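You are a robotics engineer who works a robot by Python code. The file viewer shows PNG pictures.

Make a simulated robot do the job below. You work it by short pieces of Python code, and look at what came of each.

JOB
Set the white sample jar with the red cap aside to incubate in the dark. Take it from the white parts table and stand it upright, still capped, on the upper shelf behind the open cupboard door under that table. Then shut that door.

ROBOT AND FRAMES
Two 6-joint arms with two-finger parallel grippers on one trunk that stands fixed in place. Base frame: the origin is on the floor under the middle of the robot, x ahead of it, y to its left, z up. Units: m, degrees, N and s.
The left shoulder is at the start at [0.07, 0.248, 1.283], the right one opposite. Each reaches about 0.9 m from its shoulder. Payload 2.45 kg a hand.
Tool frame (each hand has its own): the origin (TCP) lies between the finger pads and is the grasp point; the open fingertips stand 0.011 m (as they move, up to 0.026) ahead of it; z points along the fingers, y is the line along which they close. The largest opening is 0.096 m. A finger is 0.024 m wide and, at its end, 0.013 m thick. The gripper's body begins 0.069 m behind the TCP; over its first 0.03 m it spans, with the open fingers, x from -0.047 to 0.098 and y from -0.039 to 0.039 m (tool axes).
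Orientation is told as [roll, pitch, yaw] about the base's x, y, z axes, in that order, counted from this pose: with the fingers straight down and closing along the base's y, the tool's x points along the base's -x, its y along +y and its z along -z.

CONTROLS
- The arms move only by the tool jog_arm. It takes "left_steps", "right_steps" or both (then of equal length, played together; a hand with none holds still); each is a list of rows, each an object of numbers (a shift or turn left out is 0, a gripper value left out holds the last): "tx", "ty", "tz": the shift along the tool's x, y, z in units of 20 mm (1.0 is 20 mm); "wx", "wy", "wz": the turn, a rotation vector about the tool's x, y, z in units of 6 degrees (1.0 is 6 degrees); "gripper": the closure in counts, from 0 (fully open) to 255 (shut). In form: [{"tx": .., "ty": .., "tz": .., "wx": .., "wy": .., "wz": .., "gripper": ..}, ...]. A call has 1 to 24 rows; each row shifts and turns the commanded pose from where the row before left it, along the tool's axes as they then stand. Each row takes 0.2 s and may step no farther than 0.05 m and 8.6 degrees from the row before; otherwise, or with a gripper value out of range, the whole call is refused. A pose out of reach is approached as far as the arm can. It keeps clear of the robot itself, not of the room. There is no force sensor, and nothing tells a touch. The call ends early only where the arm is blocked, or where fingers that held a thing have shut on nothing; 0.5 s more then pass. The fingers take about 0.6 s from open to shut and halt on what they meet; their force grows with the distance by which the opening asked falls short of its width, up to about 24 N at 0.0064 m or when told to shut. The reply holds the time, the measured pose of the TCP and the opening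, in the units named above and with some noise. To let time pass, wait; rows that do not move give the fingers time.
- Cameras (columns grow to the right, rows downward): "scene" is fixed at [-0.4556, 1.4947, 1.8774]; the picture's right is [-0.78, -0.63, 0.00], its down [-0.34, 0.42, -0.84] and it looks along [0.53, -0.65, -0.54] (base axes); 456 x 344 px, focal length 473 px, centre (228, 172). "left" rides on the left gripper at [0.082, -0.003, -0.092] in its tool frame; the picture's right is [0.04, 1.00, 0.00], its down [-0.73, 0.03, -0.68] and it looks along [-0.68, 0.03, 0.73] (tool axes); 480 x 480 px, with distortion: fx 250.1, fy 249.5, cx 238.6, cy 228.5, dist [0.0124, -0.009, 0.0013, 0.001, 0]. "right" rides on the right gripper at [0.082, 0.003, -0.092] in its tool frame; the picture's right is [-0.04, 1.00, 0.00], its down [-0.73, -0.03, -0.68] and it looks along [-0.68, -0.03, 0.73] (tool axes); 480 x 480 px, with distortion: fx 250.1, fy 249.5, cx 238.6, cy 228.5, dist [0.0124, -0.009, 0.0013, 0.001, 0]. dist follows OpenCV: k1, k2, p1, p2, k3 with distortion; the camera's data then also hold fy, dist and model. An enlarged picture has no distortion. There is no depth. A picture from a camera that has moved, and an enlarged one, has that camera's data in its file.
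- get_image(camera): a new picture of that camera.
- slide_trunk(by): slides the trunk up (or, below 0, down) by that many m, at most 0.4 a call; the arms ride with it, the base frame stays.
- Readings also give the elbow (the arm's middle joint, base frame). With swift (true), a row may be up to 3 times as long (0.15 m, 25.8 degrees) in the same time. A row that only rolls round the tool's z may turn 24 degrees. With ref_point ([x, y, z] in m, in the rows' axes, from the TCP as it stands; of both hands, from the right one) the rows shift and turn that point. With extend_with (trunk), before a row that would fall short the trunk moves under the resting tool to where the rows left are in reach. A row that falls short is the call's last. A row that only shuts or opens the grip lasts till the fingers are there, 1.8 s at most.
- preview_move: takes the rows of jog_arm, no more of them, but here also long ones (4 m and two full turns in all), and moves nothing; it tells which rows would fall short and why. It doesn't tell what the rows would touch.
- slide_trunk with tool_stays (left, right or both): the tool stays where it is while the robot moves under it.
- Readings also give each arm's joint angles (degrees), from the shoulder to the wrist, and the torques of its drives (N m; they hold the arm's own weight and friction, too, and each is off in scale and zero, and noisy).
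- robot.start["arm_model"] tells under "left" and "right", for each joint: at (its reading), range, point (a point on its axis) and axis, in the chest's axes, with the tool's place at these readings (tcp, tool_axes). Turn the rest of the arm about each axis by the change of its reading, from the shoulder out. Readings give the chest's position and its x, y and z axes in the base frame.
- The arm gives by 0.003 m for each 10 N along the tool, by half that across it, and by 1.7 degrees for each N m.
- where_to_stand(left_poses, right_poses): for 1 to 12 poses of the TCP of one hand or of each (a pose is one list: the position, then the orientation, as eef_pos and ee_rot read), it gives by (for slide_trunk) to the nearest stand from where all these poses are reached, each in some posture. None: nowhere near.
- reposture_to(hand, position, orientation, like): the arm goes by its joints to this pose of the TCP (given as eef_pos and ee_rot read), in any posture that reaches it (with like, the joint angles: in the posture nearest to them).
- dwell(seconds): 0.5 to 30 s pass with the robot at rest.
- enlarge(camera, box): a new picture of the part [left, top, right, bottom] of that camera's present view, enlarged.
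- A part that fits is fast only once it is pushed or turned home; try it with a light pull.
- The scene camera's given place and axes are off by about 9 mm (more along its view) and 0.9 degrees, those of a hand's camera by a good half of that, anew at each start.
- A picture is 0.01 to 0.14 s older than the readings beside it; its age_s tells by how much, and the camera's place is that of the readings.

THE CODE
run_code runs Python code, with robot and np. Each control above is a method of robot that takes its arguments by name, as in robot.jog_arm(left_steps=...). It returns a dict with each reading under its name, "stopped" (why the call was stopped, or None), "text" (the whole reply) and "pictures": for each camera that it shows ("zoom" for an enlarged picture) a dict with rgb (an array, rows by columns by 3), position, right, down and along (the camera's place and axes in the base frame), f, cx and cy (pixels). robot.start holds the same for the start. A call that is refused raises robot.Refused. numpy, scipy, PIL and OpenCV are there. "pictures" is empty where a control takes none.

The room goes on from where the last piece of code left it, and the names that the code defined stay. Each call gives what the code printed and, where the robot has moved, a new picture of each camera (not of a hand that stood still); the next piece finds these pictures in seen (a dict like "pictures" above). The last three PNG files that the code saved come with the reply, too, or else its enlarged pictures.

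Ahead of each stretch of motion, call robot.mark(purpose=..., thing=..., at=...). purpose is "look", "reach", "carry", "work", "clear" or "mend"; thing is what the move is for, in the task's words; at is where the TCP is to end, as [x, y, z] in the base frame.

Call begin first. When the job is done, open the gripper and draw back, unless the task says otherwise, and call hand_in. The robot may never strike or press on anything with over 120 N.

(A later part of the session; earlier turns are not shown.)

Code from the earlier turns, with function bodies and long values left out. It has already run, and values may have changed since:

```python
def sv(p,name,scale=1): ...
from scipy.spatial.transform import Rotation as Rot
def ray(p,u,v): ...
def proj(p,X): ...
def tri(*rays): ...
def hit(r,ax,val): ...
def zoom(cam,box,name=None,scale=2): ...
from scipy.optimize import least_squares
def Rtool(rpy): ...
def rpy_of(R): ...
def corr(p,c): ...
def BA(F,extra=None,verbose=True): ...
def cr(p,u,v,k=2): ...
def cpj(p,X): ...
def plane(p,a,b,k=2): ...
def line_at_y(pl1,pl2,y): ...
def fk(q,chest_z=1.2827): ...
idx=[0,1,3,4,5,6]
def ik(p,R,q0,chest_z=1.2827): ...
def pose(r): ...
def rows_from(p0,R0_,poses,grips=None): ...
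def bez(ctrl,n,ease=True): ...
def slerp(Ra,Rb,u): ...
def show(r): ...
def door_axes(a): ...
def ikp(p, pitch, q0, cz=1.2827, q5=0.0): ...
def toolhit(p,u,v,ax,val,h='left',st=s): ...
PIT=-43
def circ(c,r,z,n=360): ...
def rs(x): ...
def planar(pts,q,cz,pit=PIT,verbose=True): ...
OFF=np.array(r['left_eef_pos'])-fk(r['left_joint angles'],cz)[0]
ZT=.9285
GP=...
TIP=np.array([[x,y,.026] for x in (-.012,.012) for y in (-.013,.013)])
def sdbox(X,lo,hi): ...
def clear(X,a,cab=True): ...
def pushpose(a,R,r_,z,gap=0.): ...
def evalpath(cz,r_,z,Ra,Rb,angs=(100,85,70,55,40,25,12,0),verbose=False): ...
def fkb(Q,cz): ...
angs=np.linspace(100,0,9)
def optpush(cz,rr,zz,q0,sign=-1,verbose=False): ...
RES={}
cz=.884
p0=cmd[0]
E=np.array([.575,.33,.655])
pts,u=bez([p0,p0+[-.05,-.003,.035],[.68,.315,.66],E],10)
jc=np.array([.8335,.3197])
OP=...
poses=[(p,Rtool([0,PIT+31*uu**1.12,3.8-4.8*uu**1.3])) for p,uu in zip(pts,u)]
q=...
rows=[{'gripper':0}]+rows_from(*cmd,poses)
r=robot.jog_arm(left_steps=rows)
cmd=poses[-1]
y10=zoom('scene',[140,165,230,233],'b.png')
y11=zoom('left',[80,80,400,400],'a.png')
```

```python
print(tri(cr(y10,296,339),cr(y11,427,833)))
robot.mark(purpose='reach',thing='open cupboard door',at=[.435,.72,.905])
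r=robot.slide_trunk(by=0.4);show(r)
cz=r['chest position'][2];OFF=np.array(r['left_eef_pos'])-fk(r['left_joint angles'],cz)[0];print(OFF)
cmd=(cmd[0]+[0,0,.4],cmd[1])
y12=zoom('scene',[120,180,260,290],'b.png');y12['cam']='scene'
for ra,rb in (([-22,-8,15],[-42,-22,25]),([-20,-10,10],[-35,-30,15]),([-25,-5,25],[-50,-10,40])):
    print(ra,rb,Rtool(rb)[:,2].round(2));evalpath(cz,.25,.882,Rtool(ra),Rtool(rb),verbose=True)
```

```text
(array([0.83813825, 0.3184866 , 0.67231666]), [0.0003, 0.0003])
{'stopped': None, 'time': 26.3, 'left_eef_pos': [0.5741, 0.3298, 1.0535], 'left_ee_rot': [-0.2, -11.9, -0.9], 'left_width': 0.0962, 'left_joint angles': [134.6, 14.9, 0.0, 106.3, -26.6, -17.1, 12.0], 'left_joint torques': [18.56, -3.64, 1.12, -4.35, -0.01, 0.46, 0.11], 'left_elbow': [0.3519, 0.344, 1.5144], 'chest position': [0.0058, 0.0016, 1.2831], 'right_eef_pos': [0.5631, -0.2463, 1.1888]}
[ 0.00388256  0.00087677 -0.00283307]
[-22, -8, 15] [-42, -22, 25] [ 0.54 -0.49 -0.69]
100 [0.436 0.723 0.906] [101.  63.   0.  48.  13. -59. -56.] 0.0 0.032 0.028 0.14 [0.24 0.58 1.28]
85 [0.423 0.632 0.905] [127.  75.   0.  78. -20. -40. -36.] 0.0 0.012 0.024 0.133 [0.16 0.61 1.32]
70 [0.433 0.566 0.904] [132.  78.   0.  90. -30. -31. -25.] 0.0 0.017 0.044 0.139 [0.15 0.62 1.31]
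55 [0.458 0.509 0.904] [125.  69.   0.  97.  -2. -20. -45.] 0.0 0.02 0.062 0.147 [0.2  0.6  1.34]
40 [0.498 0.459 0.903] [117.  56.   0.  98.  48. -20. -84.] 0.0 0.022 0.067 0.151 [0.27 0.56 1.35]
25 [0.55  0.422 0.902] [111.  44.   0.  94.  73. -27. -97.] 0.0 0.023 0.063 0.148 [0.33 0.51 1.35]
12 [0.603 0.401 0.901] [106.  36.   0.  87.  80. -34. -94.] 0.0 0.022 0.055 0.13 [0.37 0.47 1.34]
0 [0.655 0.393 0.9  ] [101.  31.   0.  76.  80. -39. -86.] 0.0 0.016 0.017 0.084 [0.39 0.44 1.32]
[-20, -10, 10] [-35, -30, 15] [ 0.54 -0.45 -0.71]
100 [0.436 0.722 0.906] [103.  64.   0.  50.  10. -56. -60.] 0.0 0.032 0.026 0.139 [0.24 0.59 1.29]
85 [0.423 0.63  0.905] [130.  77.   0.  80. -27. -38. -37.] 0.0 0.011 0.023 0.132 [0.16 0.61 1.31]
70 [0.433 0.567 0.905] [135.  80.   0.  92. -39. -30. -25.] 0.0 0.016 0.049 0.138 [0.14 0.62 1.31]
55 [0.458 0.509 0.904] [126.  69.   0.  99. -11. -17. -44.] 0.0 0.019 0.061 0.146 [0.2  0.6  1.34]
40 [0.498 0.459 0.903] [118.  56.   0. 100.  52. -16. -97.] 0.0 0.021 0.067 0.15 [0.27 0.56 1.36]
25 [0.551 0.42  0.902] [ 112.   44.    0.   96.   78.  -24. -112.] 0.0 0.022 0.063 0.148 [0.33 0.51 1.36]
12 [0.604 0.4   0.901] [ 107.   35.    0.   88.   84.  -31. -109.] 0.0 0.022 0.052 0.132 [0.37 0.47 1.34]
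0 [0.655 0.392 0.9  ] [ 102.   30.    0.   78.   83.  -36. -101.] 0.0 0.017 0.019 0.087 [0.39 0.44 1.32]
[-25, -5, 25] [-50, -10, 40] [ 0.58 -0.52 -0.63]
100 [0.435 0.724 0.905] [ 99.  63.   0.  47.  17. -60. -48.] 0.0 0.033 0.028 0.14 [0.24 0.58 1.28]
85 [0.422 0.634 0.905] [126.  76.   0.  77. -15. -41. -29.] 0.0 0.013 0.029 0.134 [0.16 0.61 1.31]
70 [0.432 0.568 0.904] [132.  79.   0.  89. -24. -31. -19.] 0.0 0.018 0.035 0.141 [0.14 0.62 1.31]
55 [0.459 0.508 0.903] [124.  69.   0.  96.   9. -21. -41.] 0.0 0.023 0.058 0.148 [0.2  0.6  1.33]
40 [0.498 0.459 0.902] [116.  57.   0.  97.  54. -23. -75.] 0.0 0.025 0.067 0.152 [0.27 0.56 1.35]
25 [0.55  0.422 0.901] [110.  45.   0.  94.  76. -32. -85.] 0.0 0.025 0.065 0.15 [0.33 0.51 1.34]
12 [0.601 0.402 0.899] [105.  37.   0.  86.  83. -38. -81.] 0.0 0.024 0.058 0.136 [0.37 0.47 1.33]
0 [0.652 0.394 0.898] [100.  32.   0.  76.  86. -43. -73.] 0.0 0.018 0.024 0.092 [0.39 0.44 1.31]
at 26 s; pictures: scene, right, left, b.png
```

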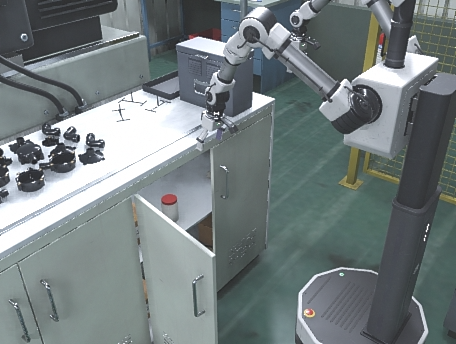

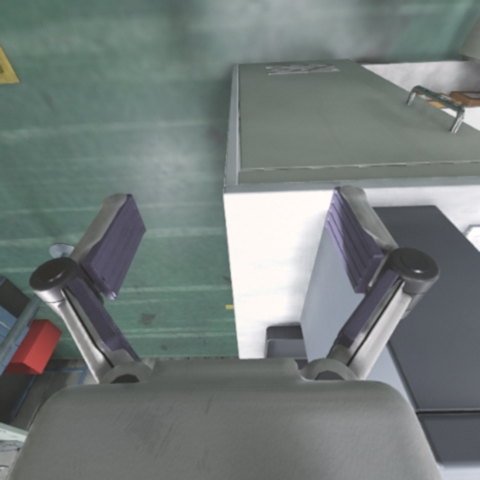

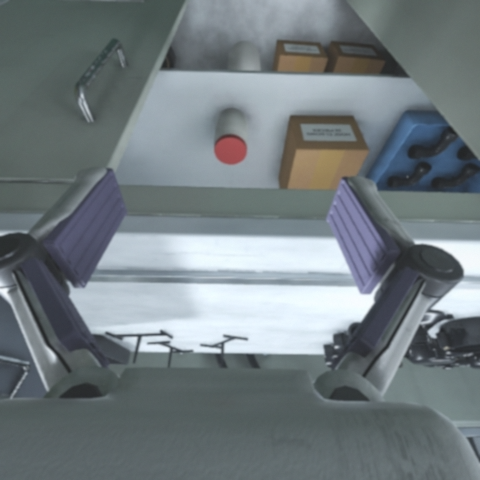

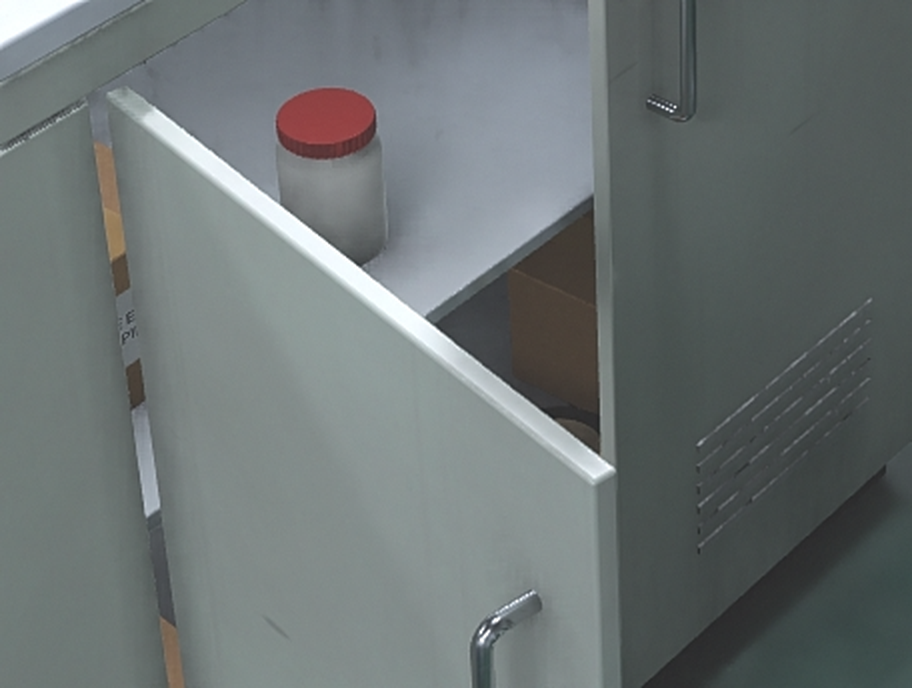

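```python
from scipy.spatial.transform import RotationSpline
RR,ZZ=.245,.882
cst,Qp=optpush(cz,RR,ZZ,[125,45,70,0,-45,-30],verbose=True)
pP,RP,_=fkb(Qp,cz)
print('door now',hit(cr(y12,596,480),2,ZT),hit(cr(y12,106,94),2,ZT))
N=15
pts,u=bez([cmd[0],[.56,.52,1.06],[.49,.74,1.06],pP[0]+[.01,.025,.07],pP[0]],N)
qa=np.array(r['left_joint angles'])[idx]
def rest(x):
    Q=np.vstack([qa,x.reshape(-1,6),Qp[0]]);p,R,pp=fkb(Q,cz)
    du=np.diff(np.r_[0,u])[:,None]*N
    o=list(((p[1:-1]-pts[:-1])/.0005).ravel())+list((np.diff(Q,axis=0)/np.sqrt(du)/10).ravel())+list((np.diff(Q,2,axis=0)/5).ravel())
    w=np.degrees(Rot.from_matrix(R[1:]@R[:-1].transpose(0,2,1)).as_rotvec())
    o+=list((w/np.sqrt(du)/3).ravel())+list((np.diff(w,axis=0)/2).ravel())
    return np.array(o)
o=least_squares(rest,(qa+(Qp[0]-qa)*u[:-1,None]).ravel())
Qt=np.vstack([o.x.reshape(-1,6),Qp[0]]);pT,RT,_=fkb(Qt,cz)
poses=list(zip(pts,RT))
for (p,R),q in zip(poses,Qt): print(p.round(3),rpy_of(R).round(0),q.round(0),clear(p+np.vstack([GP,TIP])@R.T,100).min().round(3))
grips=[60,130,200,255]+[None]*(N-4)
rows=rows_from(*cmd,poses,grips)
print(max(np.linalg.norm([d['tx'],d['ty'],d['tz']])*.02 for d in rows),max(np.linalg.norm([d['wx'],d['wy'],d['wz']])*6 for d in rows))
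RS=RotationSpline(angs[::-1],Rot.from_matrix(RP[::-1]))
def pp_(a,gap=0.):
    R=RS(max(a,0)).as_matrix();return pushpose(a,R,RR,ZZ,gap),R
test=rows+rows_from(*poses[-1],[pp_(a) for a in (95,85,72,60,48,36,24,12,0)])
print(robot.preview_move(left_steps=test)['text'])
```

```text
100.0 [0.45  0.705 0.907] [15. -1. 41.] [-0.15  0.21 -0.97] [111.  53.  68. -50. -42.  30.] [0.3  0.55 1.33]
87.5 [0.442 0.633 0.907] [14.  7. 42.] [-0.25  0.1  -0.96] [113.  49.  76. -46. -47.  33.] [0.31 0.53 1.35]
75.0 [0.443 0.588 0.909] [-0. 12. 49.] [-0.14 -0.16 -0.98] [117.  53.  79. -30. -45.  26.] [0.29 0.55 1.35]
62.5 [0.457 0.541 0.906] [-9. 18. 55.] [-0.05 -0.34 -0.94] [116.  53.  81. -13. -43.  21.] [0.29 0.55 1.35]
50.0 [0.482 0.496 0.905] [-15.  23.  60.] [ 0.04 -0.46 -0.89] [113.  50.  82.   5. -42.  15.] [0.31 0.54 1.35]
37.5 [0.517 0.458 0.904] [-20.  27.  66.] [ 0.14 -0.53 -0.84] [110.  45.  82.  23. -40.  10.] [0.33 0.52 1.34]
25.0 [0.559 0.428 0.903] [-24.  30.  73.] [ 0.26 -0.56 -0.79] [107.  40.  81.  42. -40.   4.] [0.36 0.49 1.34]
12.5 [0.606 0.408 0.901] [-30.  32.  79.] [ 0.4  -0.55 -0.74] [104.  36.  79.  62. -40.  -1.] [0.38 0.47 1.33]
0.0 [0.654 0.398 0.9  ] [-35.  34.  86.] [ 0.55 -0.5  -0.67] [101.  31.  75.  81. -40.  -6.] [0.4  0.44 1.31]
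door now [0.25077101 0.70464614 0.9285    ] [0.68116252 0.62991338 0.9285    ]
[0.574 0.346 1.055] [ -0. -11.   1.] [135.  17. 105. -29. -20.  14.] 0.093
[0.571 0.369 1.056] [  0. -10.   3.] [135.  21. 103. -33. -23.  16.] 0.095
[0.567 0.398 1.056] [ 0. -8.  5.] [135.  25. 101. -36. -27.  18.] 0.099
[0.562 0.432 1.056] [ 1. -7.  8.] [135.  29.  99. -40. -32.  19.] 0.104
[0.555 0.471 1.056] [ 2. -6. 11.] [136.  34.  96. -44. -36.  21.] 0.111
[0.546 0.511 1.054] [ 3. -4. 14.] [136.  39.  92. -47. -41.  22.] 0.118
[0.536 0.553 1.051] [ 5. -3. 18.] [135.  43.  88. -50. -45.  22.] 0.12
[0.524 0.595 1.045] [ 6. -3. 22.] [135.  47.  84. -52. -48.  22.] 0.097
[0.51  0.635 1.036] [ 8. -2. 25.] [133.  51.  80. -54. -51.  22.] 0.081
[0.495 0.671 1.022] [10. -2. 29.] [131.  53.  75. -55. -52.  22.] 0.065
[0.48  0.699 1.   ] [11. -2. 32.] [127.  55.  72. -55. -51.  22.] 0.048
[0.466 0.714 0.972] [12. -2. 35.] [123.  56.  70. -54. -49.  23.] 0.035
[0.457 0.714 0.944] [13. -2. 37.] [118.  55.  69. -53. -46.  25.] 0.031
[0.452 0.709 0.922] [14. -1. 39.] [114.  54.  69. -51. -44.  28.] 0.014
[0.45  0.705 0.907] [15. -1. 41.] [111.  53.  68. -50. -42.  30.] 0.007
0.04394368810162611 4.150151554337437
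every row is in reach
at 26 s; pictures: scene
```

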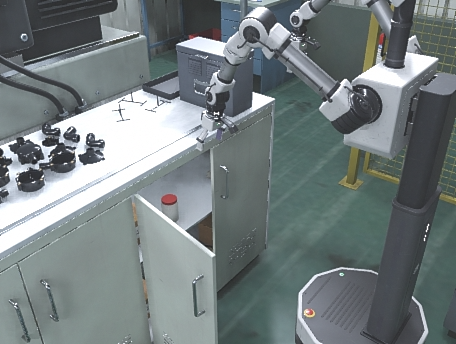

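```python
def optpush2(cz,rr,zz,Q0):
    def res(x):
        Q=x.reshape(-1,6);p,R,pts=fkb(Q,cz);o=[]
        for k,a in enumerate(angs):
            o+=list((p[k]-pushpose(a,R[k],rr,zz,.02 if k==0 else 0))/.001)
            X=p[k]+GP@R[k].T-(door_axes(a)[1]*.02 if k==0 else 0);c=clear(X,a)
            o+=list(np.minimum(c[:8]-.008,0)/.002)+list(np.minimum(c[8:]-(.025 if k else .015),0)/.002)
            o+=list(np.minimum(clear(np.linspace(pts[3][k],pts[5][k],5),a)-.10,0)/.003)
        o+=list((np.diff(Q,axis=0)/10).ravel())+list((np.diff(Q,2,axis=0)/10).ravel())
        o+=list((np.degrees(Rot.from_matrix(R[1:]@R[:-1].transpose(0,2,1)).as_rotvec())/5).ravel())
        o+=list(np.degrees(Rot.from_matrix(R[0]@Rtool([0,-15,0]).T).as_rotvec())/20)
        o+=list(np.minimum(-Q[:,4]-25,0)/2)+list(np.minimum(Q[:,2]-38,0)/2)+list(np.maximum(Q[:,1]-70,0)/2)
        return np.array(o)
    o=least_squares(res,Q0.ravel(),max_nfev=150)
    Q=o.x.reshape(-1,6);p,R,pts=fkb(Q,cz)
    for k,a in enumerate(angs): print(a,p[k].round(3),rpy_of(R[k]).round(0),R[k][:,2].round(2),Q[k].round(0),pts[3][k].round(2))
    return o.cost,Q
cst,Qp=optpush2(cz,RR,ZZ,(RES[1.284,.24][1]+RES[1.284,.27][1])/2);print(cst)
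pP,RP,_=fkb(Qp,cz)
pts,u=bez([cmd[0],[.56,.52,1.06],[.49,.73,1.05],pP[0]+[.01,.015,.06],pP[0]],N)
o=least_squares(rest,(qa+(Qp[0]-qa)*u[:-1,None]).ravel())
Qt=np.vstack([o.x.reshape(-1,6),Qp[0]]);pT,RT,_=fkb(Qt,cz)
poses=list(zip(pts,RT))
for (p,R),q in zip(poses,Qt): print(p.round(3),rpy_of(R).round(0),q.round(0),clear(p+np.vstack([GP,TIP])@R.T,100).min().round(3))
rows=rows_from(*cmd,poses,grips)
print(max(np.linalg.norm([d['tx'],d['ty'],d['tz']])*.02 for d in rows),max(np.linalg.norm([d['wx'],d['wy'],d['wz']])*6 for d in rows))
RS=RotationSpline(angs[::-1],Rot.from_matrix(RP[::-1]))
test=rows+rows_from(*poses[-1],[pp_(a) for a in (95,85,72,60,48,36,24,12,0)])
print(robot.preview_move(left_steps=test)['text'])
```

```text
100.0 [0.437 0.719 0.904] [-30. -13.  18.] [ 0.34 -0.42 -0.84] [ 95.  64.  44.  28. -65. -65.] [0.24 0.59 1.26]
87.5 [0.426 0.648 0.901] [-42. -11.  18.] [ 0.34 -0.6  -0.73] [ 99.  65.  56.  29. -67. -68.] [0.24 0.59 1.28]
75.0 [0.433 0.594 0.899] [-49. -10.  18.] [ 0.34 -0.68 -0.65] [101.  64.  64.  32. -66. -71.] [0.24 0.59 1.28]
62.5 [0.45  0.544 0.897] [-53. -10.  18.] [ 0.35 -0.72 -0.59] [101.  61.  71.  38. -64. -74.] [0.26 0.58 1.29]
50.0 [0.477 0.5   0.896] [-56. -10.  20.] [ 0.37 -0.74 -0.56] [100.  56.  75.  46. -62. -77.] [0.29 0.56 1.29]
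37.5 [0.512 0.462 0.896] [-57. -11.  21.] [ 0.4  -0.74 -0.54] [ 99.  50.  77.  55. -60. -79.] [0.32 0.54 1.29]
25.0 [0.555 0.432 0.896] [-57. -12.  24.] [ 0.44 -0.72 -0.53] [ 98.  44.  76.  65. -59. -81.] [0.35 0.51 1.29]
12.5 [0.603 0.412 0.896] [-57. -15.  27.] [ 0.5  -0.69 -0.52] [ 96.  38.  73.  74. -58. -81.] [0.37 0.48 1.28]
0.0 [0.655 0.402 0.895] [-57. -18.  31.] [ 0.58 -0.63 -0.51] [ 93.  33.  67.  83. -56. -81.] [0.39 0.45 1.27]
12.554970240057315
[0.574 0.346 1.055] [ -2. -12.  -0.] [135.  19. 105. -26. -19.   9.] 0.093
[0.571 0.369 1.056] [ -4. -11.   0.] [135.  24. 104. -26. -22.   5.] 0.095
[0.567 0.398 1.056] [ -6. -11.   1.] [136.  30. 101. -27. -25.   1.] 0.099
[0.562 0.433 1.056] [ -9. -10.   2.] [137.  36.  98. -27. -30.  -4.] 0.104
[0.554 0.471 1.054] [-12. -10.   3.] [137.  43.  94. -26. -35.  -9.] 0.111
[0.545 0.512 1.051] [-15.  -9.   5.] [137.  49.  89. -25. -40. -14.] 0.119
[0.534 0.554 1.047] [-18.  -9.   6.] [137.  55.  82. -24. -46. -20.] 0.121
[0.521 0.595 1.04 ] [-21.  -9.   8.] [135.  59.  76. -21. -51. -27.] 0.094
[0.506 0.635 1.029] [-23. -10.   9.] [132.  62.  68. -16. -56. -34.] 0.071
[0.49  0.671 1.014] [-25. -10.  11.] [127.  64.  61. -10. -60. -40.] 0.055
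[0.474 0.699 0.993] [-26. -11.  13.] [120.  65.  54.  -2. -62. -47.] 0.045
[0.458 0.717 0.968] [-27. -12.  15.] [113.  66.  49.   6. -64. -53.] 0.03
[0.447 0.724 0.941] [-28. -12.  16.] [105.  65.  47.  15. -64. -58.] 0.026
[0.44  0.722 0.919] [-29. -13.  17.] [ 99.  65.  45.  22. -64. -62.] 0.024
[0.437 0.719 0.904] [-30. -13.  18.] [ 95.  64.  44.  28. -65. -65.] 0.014
0.04417403036724658 3.081640571725188
every row is in reach
at 26 s; pictures: scene
```

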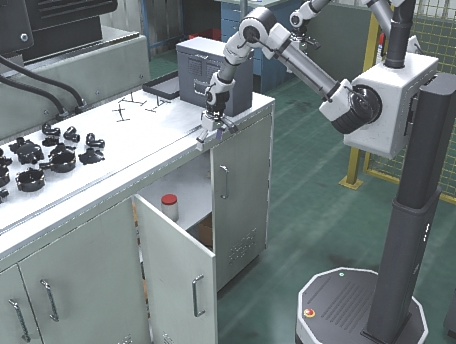

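```python
def boxpts(lo,hi,d=.006): return np.array(np.meshgrid(*[np.linspace(a,b,int(abs(b-a)/d)+2) for a,b in zip(lo,hi)])).reshape(3,-1).T
CAMP=np.vstack([boxpts([.058,-.02,-.112],[.106,.02,-.06]),boxpts([.03,-.01,-.135],[.09,.01,-.1])]);BODY=np.vstack([boxpts([-.047,-.039,-.15],[.035,.039,-.069],.008),boxpts([-.06,-.025,-.14],[-.03,.025,-.09],.008)]);KN=boxpts([-.016,-.017,-.033],[.016,.017,-.018]);LK=boxpts([-.012,-.034,-.069],[.012,.034,-.06])
for dr in (0,20,30,-20):
    print('roll',dr)
    for a in (100,92,80,60,30,0):
        R=RS(a).as_matrix()@Rot.from_euler('z',dr,degrees=True).as_matrix();p=pushpose(a,R,RR,ZZ)
        print('  ',a,rpy_of(R).round(0),[float(clear(p+X@R.T,a).min().round(3)) for X in (CAMP,BODY,KN,LK)])
```

```text
roll 0
   100 [-30. -13.  18.] [0.001, 0.039, 0.01, 0.041]
   92 [-38. -11.  18.] [0.014, 0.048, 0.019, 0.048]
   80 [-47. -10.  18.] [0.044, 0.06, 0.028, 0.057]
   60 [-54. -10.  19.] [0.08, 0.073, 0.033, 0.067]
   30 [-57. -12.  23.] [0.103, 0.054, 0.029, 0.063]
   0 [-57. -18.  31.] [0.103, 0.022, 0.019, 0.045]
roll 20
   100 [-25. -22.  -0.] [0.009, 0.035, 0.011, 0.036]
   92 [-33. -23.   1.] [0.035, 0.042, 0.02, 0.042]
   80 [-42. -25.   3.] [0.064, 0.06, 0.028, 0.056]
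   60 [-50. -26.   6.] [0.093, 0.075, 0.032, 0.068]
   30 [-53. -28.  10.] [0.109, 0.051, 0.029, 0.064]
   0 [-51. -35.  18.] [0.1, 0.019, 0.018, 0.042]
roll 30
   100 [-21. -26. -10.] [0.024, 0.032, 0.012, 0.033]
   92 [-29. -28.  -9.] [0.047, 0.042, 0.02, 0.041]
   80 [-38. -31.  -6.] [0.072, 0.063, 0.027, 0.057]
   60 [-46. -33.  -2.] [0.098, 0.075, 0.032, 0.069]
   30 [-49. -36.   3.] [0.111, 0.046, 0.029, 0.063]
   0 [-46. -42.  10.] [0.095, 0.017, 0.018, 0.039]
roll -20
   100 [-33.  -2.  35.] [0.011, 0.041, 0.01, 0.044]
   92 [-40.   1.  33.] [0.014, 0.051, 0.018, 0.052]
   80 [-47.   4.  31.] [0.039, 0.064, 0.027, 0.061]
   60 [-54.   6.  30.] [0.07, 0.072, 0.033, 0.065]
   30 [-58.   5.  33.] [0.093, 0.052, 0.028, 0.059]
   0 [-59.  -1.  42.] [0.096, 0.017, 0.018, 0.04]
at 26 s; pictures: none, as the robot has not moved
```

```python
RP2=np.array([Rot.from_euler('z',8*(1-a/100)**2,degrees=True).as_matrix()@R@Rot.from_euler('z',15+20*a/100,degrees=True).as_matrix() for a,R in zip(angs,RP)])
RS=RotationSpline(angs[::-1],Rot.from_matrix(RP2[::-1]))
q=np.zeros(7);q[idx]=Qp[0];q[6]-=35
pS,RSt=pp_(100,.02);qS,e=ik(pS-OFF,RSt,q,cz);q=qS
for a in (100,92,80,60,45,30,15,0):
    p,R=pp_(a);q,e=ik(p-OFF,R,q,cz);print(a,p.round(3),q.round(0),round(e,4),[float(clear(p+X@R.T,a).min().round(3)) for X in (CAMP,BODY,KN,LK)])
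Qp[0]=qS[idx]
pts,u=bez([cmd[0],[.56,.52,1.06],[.49,.73,1.05],pS+[.01,.015,.06],pS],N)
o=least_squares(rest,(qa+(Qp[0]-qa)*u[:-1,None]).ravel())
Qt=np.vstack([o.x.reshape(-1,6),Qp[0]]);pT,RT,_=fkb(Qt,cz)
poses=list(zip(pts,RT));ALL=np.vstack([CAMP,BODY,KN,LK,TIP])
cl=[float(clear(p+ALL@R.T,100).min().round(3)) for p,R in poses];print(cl)
rows=rows_from(*cmd,poses,grips)
pv=robot.preview_move(left_steps=rows+rows_from(*poses[-1],[pp_(a) for a in (95,85,72,60,48,36,24,12,0)]))['text'];print(pv)
if 'every row' in pv and min(cl)>.018:
    robot.mark(purpose='reach',thing='open cupboard door',at=list(map(float,pS)))
    r=robot.jog_arm(left_steps=rows);show(r);cmd=poses[-1];print(cmd[0],rpy_of(cmd[1]))
    y13=zoom('scene',[100,160,260,280],'b.png');y13['cam']='scene'
```

```text
100 [0.433 0.697 0.904] [104.  67.   0.  55.  20. -57. -98.] 0.0 [0.03, 0.031, 0.012, 0.032]
92 [0.427 0.666 0.902] [ 101.   66.    0.   55.   26.  -64. -100.] 0.0 [0.05, 0.043, 0.019, 0.042]
80 [0.428 0.616 0.9  ] [ 100.   65.    0.   61.   31.  -67. -101.] 0.0 [0.073, 0.063, 0.027, 0.057]
60 [0.453 0.536 0.897] [ 102.   61.    0.   73.   40.  -62. -101.] 0.0 [0.095, 0.075, 0.032, 0.068]
45 [0.49  0.483 0.896] [ 101.   55.    0.   78.   51.  -59. -103.] 0.0 [0.105, 0.068, 0.032, 0.07]
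30 [0.538 0.441 0.896] [ 100.   47.    0.   80.   65.  -57. -103.] 0.0 [0.109, 0.056, 0.03, 0.067]
15 [0.594 0.413 0.896] [  98.   39.    0.   78.   79.  -55. -103.] 0.0 [0.11, 0.044, 0.028, 0.061]
0 [0.654 0.4   0.895] [  96.   33.    0.   75.   94.  -52. -103.] 0.0 [0.105, 0.032, 0.023, 0.052]
[0.092, 0.094, 0.098, 0.102, 0.109, 0.116, 0.121, 0.092, 0.07, 0.055, 0.042, 0.029, 0.027, 0.024, 0.02]
every row is in reach
{'stopped': None, 'time': 29.9, 'left_eef_pos': [0.4365, 0.7164, 0.9015], 'left_ee_rot': [-18.2, -28.1, -15.5], 'left_width': 0.0001, 'left_joint angles': [95.4, 64.0, 0.0, 45.6, 28.3, -64.0, -100.0], 'left_joint torques': [11.45, -0.75, 0.39, -5.4, 0.43, -0.13, 0.1], 'left_elbow': [0.2366, 0.5872, 1.2676], 'chest position': [0.0035, 0.0036, 1.2825], 'right_eef_pos': [0.564, -0.2464, 1.1881]}
[0.4360564  0.71660172 0.90385302] [-18.10155888 -27.83875228 -15.69955634]
at 30 s; pictures: scene, left, b.png
```

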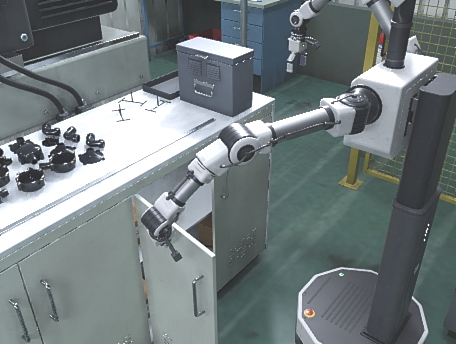

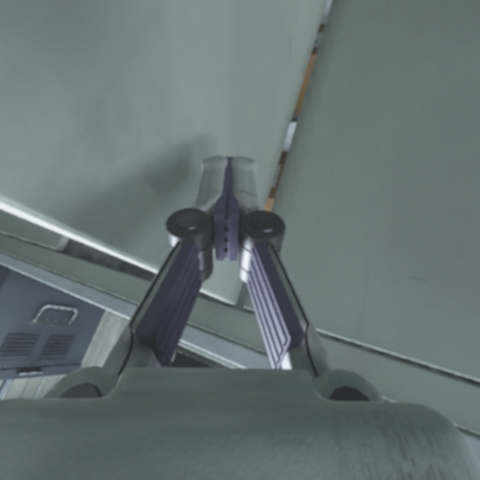

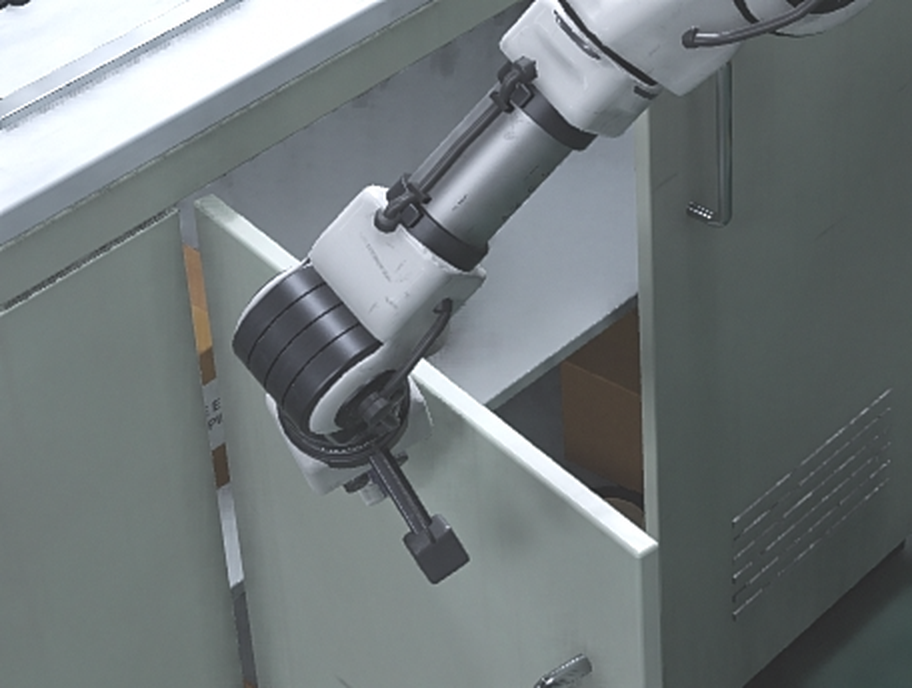

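```python
A=[99.5,96.5,92.5,87.5,82,76,69.5,63,56.5,50,43.5,37,31,25.5,20.5,16,12,8.7,6,4,2.5]
poses=[pp_(100,.009)]+[pp_(a) for a in A]
rows=rows_from(*cmd,poses)
pv=robot.preview_move(left_steps=rows)['text'];print(pv)
if 'every row' in pv:
    robot.mark(purpose='work',thing='cupboard door',at=list(map(float,pp_(0)[0])))
    r=robot.jog_arm(left_steps=rows);show(r);cmd=poses[-1];print(cmd[0],rpy_of(cmd[1]))
    y14=zoom('scene',[175,130,255,190],'b.png');y14['cam']='scene'
    y15=zoom('left',[0,0,480,480],'a.png');y15['cam']='left'
```

```text
every row is in reach
{'stopped': None, 'time': 34.8, 'left_eef_pos': [0.6426, 0.4012, 0.894], 'left_ee_rot': [-53.3, -30.0, 27.9], 'left_width': 0.0001, 'left_joint angles': [96.2, 33.6, 0.0, 75.4, 91.5, -52.6, -103.1], 'left_joint torques': [19.52, 0.02, 0.51, -3.3, 0.52, -0.71, 0.01], 'left_elbow': [0.3831, 0.4546, 1.2879], 'chest position': [0.0057, 0.0017, 1.2826], 'right_eef_pos': [0.5642, -0.2464, 1.188]}
[0.64360506 0.40075407 0.89541668] [-53.31022232 -30.26903028  28.41686333]
at 35 s; pictures: scene, left, b.png, a.png
```

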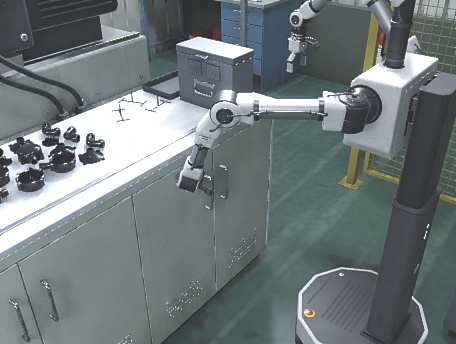

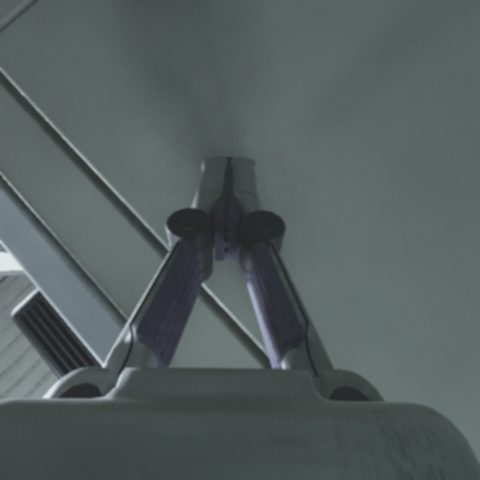

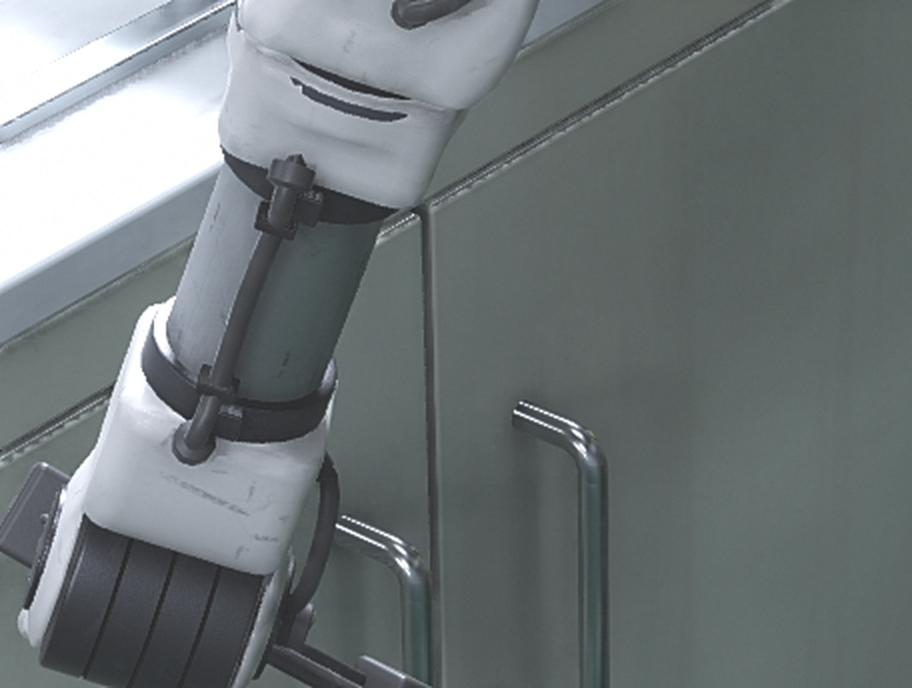

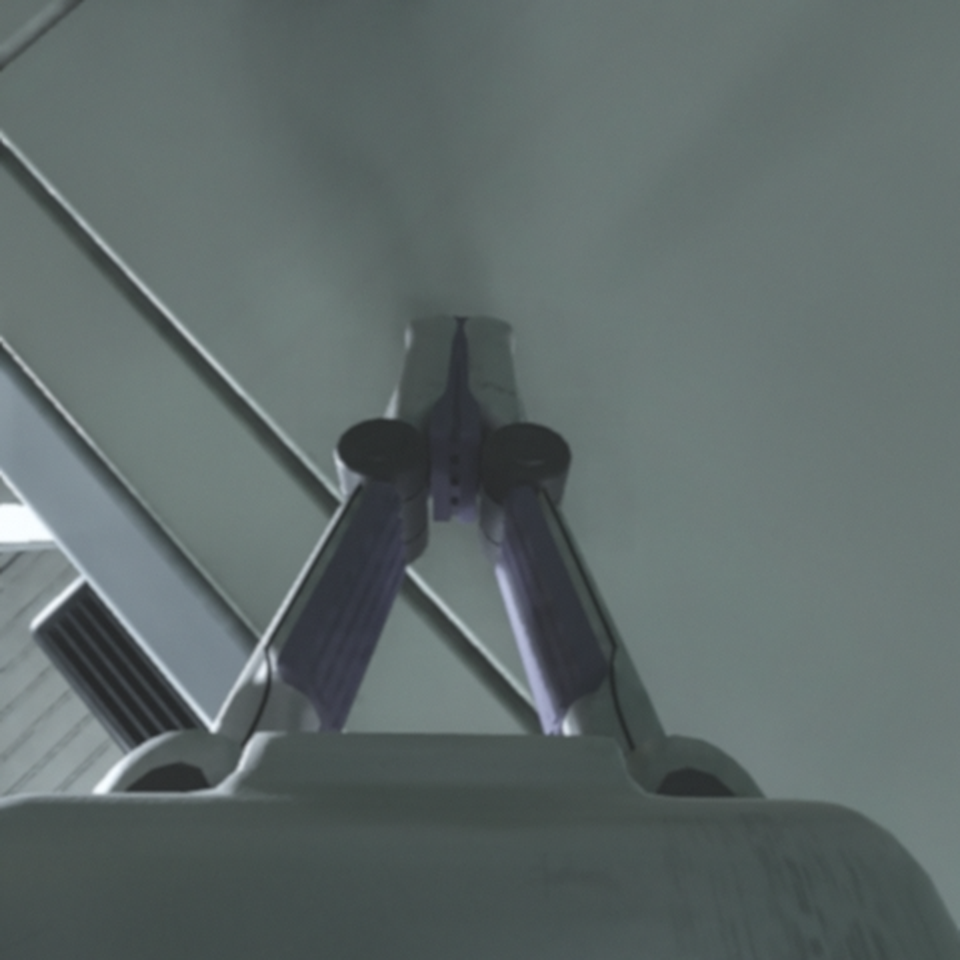

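```python
print('handle bases',hit(cr(y14,521,401),2,.823),hit(cr(y14,343,515),2,.823))
print('top edges',[hit(cr(y14,*q),2,ZT).round(4) for q in [(790,5),(438,210),(418,222),(380,244),(100,411),(3,467)]])
y16=zoom('scene',[185,255,255,308],'a.png');y16['cam']='scene'
y17=zoom('right',[380,30,480,130],'b.png');y17['cam']='right'
```

```text
handle bases [0.68069713 0.14276699 0.823     ] [0.68081021 0.24704541 0.823     ]
top edges [array([ 0.6766, -0.0218,  0.9285]), array([0.6789, 0.1908, 0.9285]), array([0.6789, 0.2022, 0.9285]), array([0.6792, 0.2233, 0.9285]), array([0.679 , 0.3722, 0.9285]), array([0.6798, 0.4195, 0.9285])]
at 35 s; pictures: a.png, b.png
```

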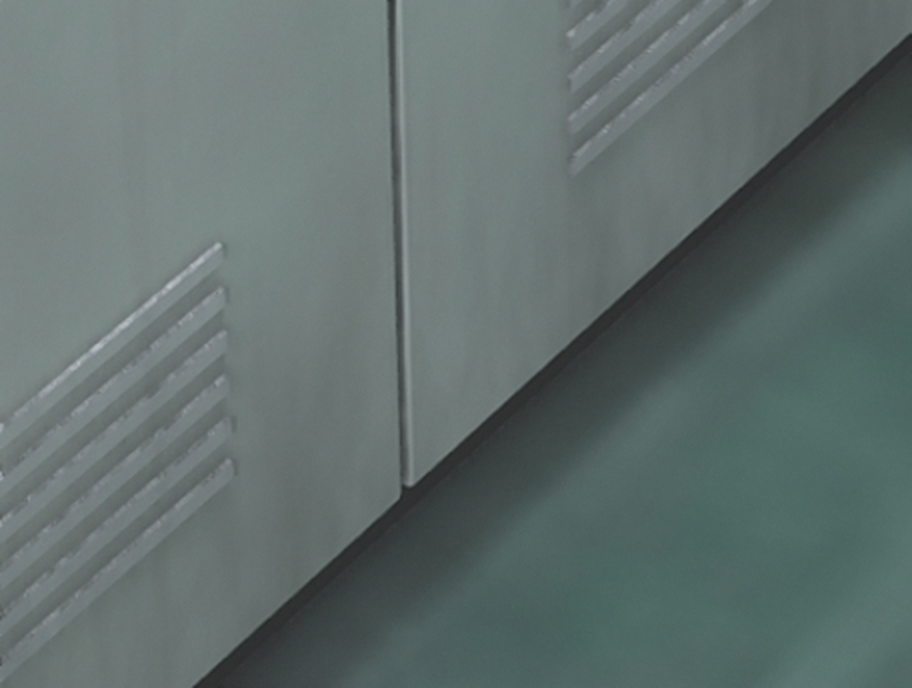

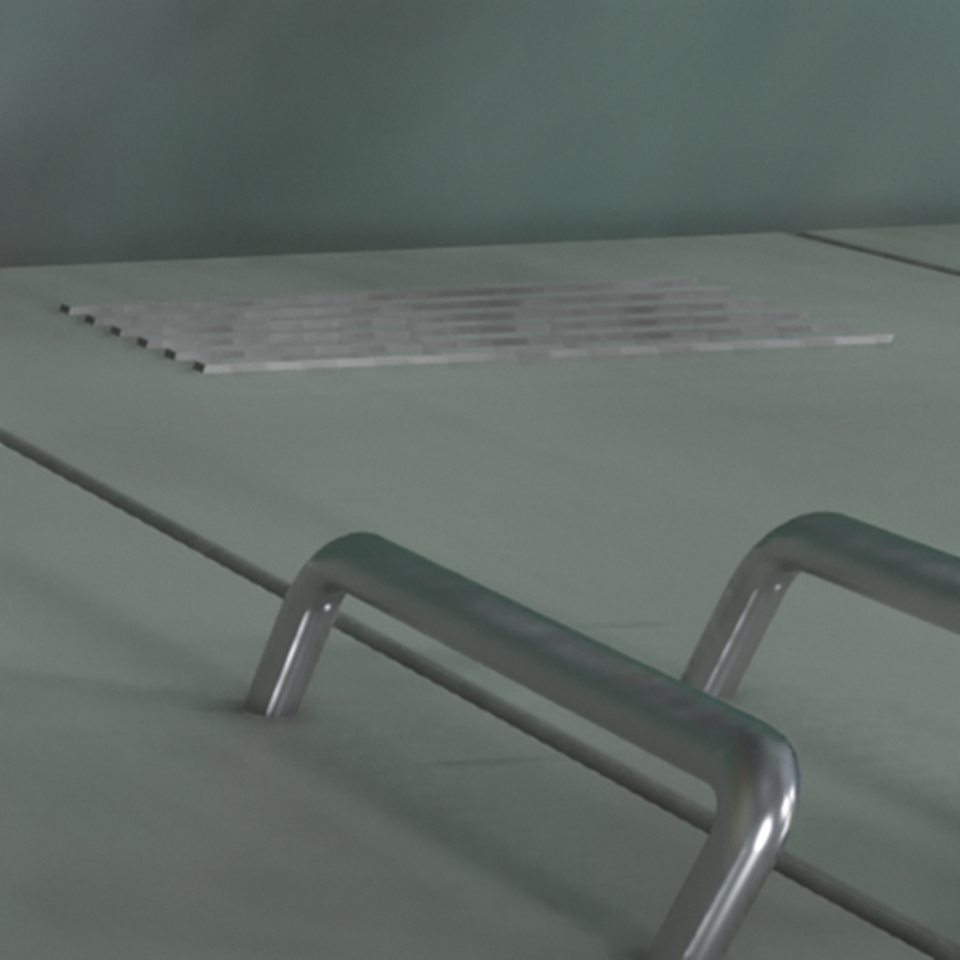

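```python
E=np.array([.53,.42,.915])
pts,u=bez([cmd[0],E],6)
poses=[(p,cmd[1]) for p in pts]
q=np.array(r['left_joint angles'])
for p,R in poses:
    q,e=ik(p-OFF,R,q,cz);print(q.round(0),round(e,4))
print(cmd[1][:,1].round(2))
rows=rows_from(*cmd,poses,[None,200,120,50,0,0])
pv=robot.preview_move(left_steps=rows)['text'];print(pv)
if 'every row' in pv:
    robot.mark(purpose='clear',thing='cupboard door',at=list(map(float,E)))
    r=robot.jog_arm(left_steps=rows);show(r);cmd=poses[-1]
    y18=zoom('scene',[185,255,255,308],'a.png');y18['cam']='scene'
    y19=zoom('scene',[0,20,320,260],'b.png')
```

```text
[  98.   35.    0.   78.   92.  -52. -105.] 0.0
[  99.   38.    0.   83.   91.  -52. -109.] 0.0
[ 102.   41.    0.   87.   90.  -50. -113.] 0.0
[ 104.   45.    0.   92.   88.  -49. -116.] 0.0
[ 106.   49.    0.   95.   86.  -47. -119.] 0.0
[ 107.   51.    0.   97.   85.  -46. -120.] 0.0
[ 0.07  0.72 -0.69]
every row is in reach
{'stopped': None, 'time': 36.4, 'left_eef_pos': [0.5289, 0.4197, 0.9147], 'left_ee_rot': [-53.4, -30.3, 28.3], 'left_width': 0.0962, 'left_joint angles': [107.1, 51.0, 0.0, 97.1, 85.2, -46.2, -120.5], 'left_joint torques': [12.89, -3.76, 0.63, -1.79, -0.02, -0.9, 0.18], 'left_elbow': [0.3075, 0.5423, 1.3235], 'chest position': [0.0045, 0.0012, 1.2835], 'right_eef_pos': [0.5642, -0.2464, 1.1881]}
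at 36 s; pictures: scene, left, a.png, b.png
```

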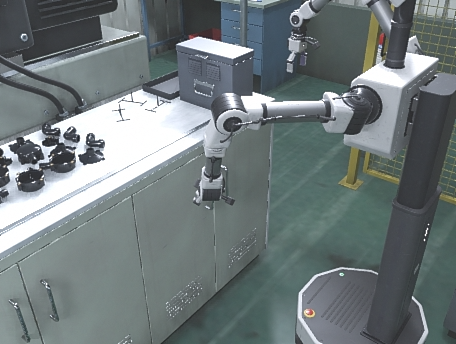

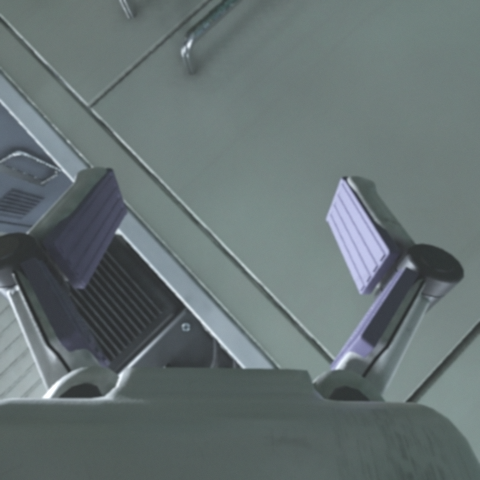

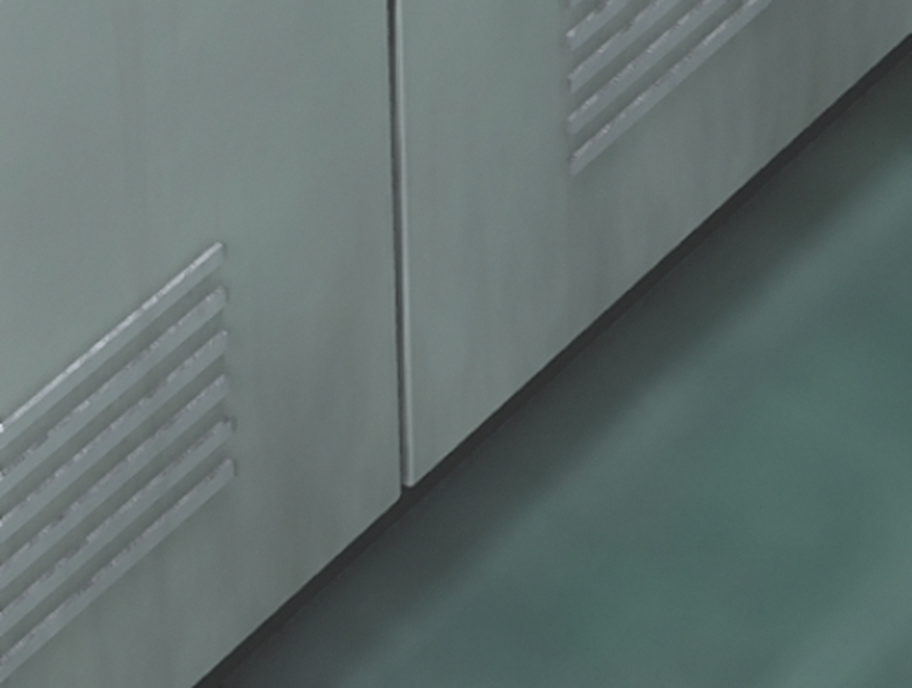

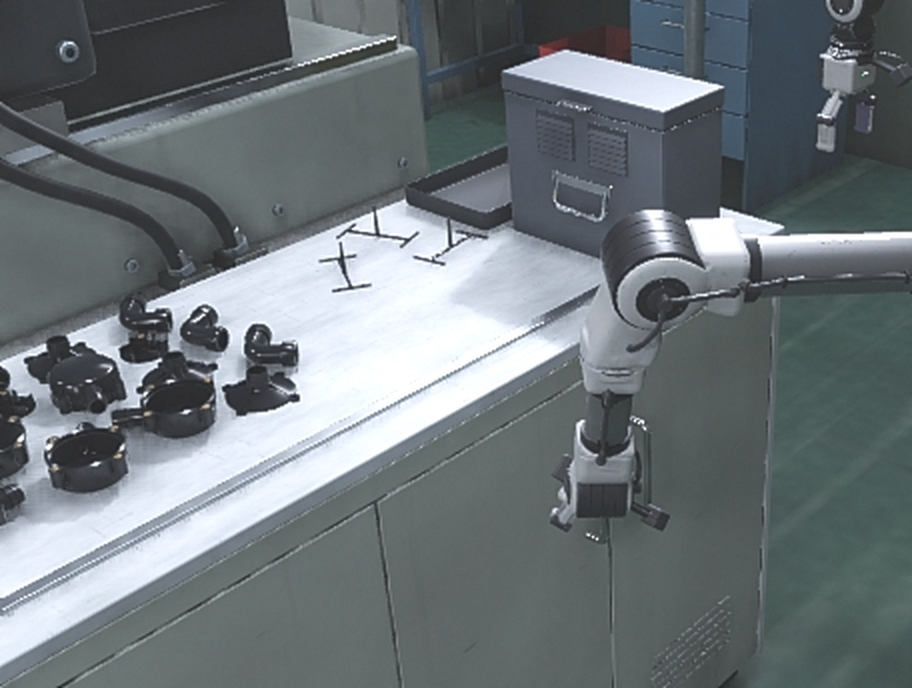

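Request:
hand_in()

```text
Handed in.
```

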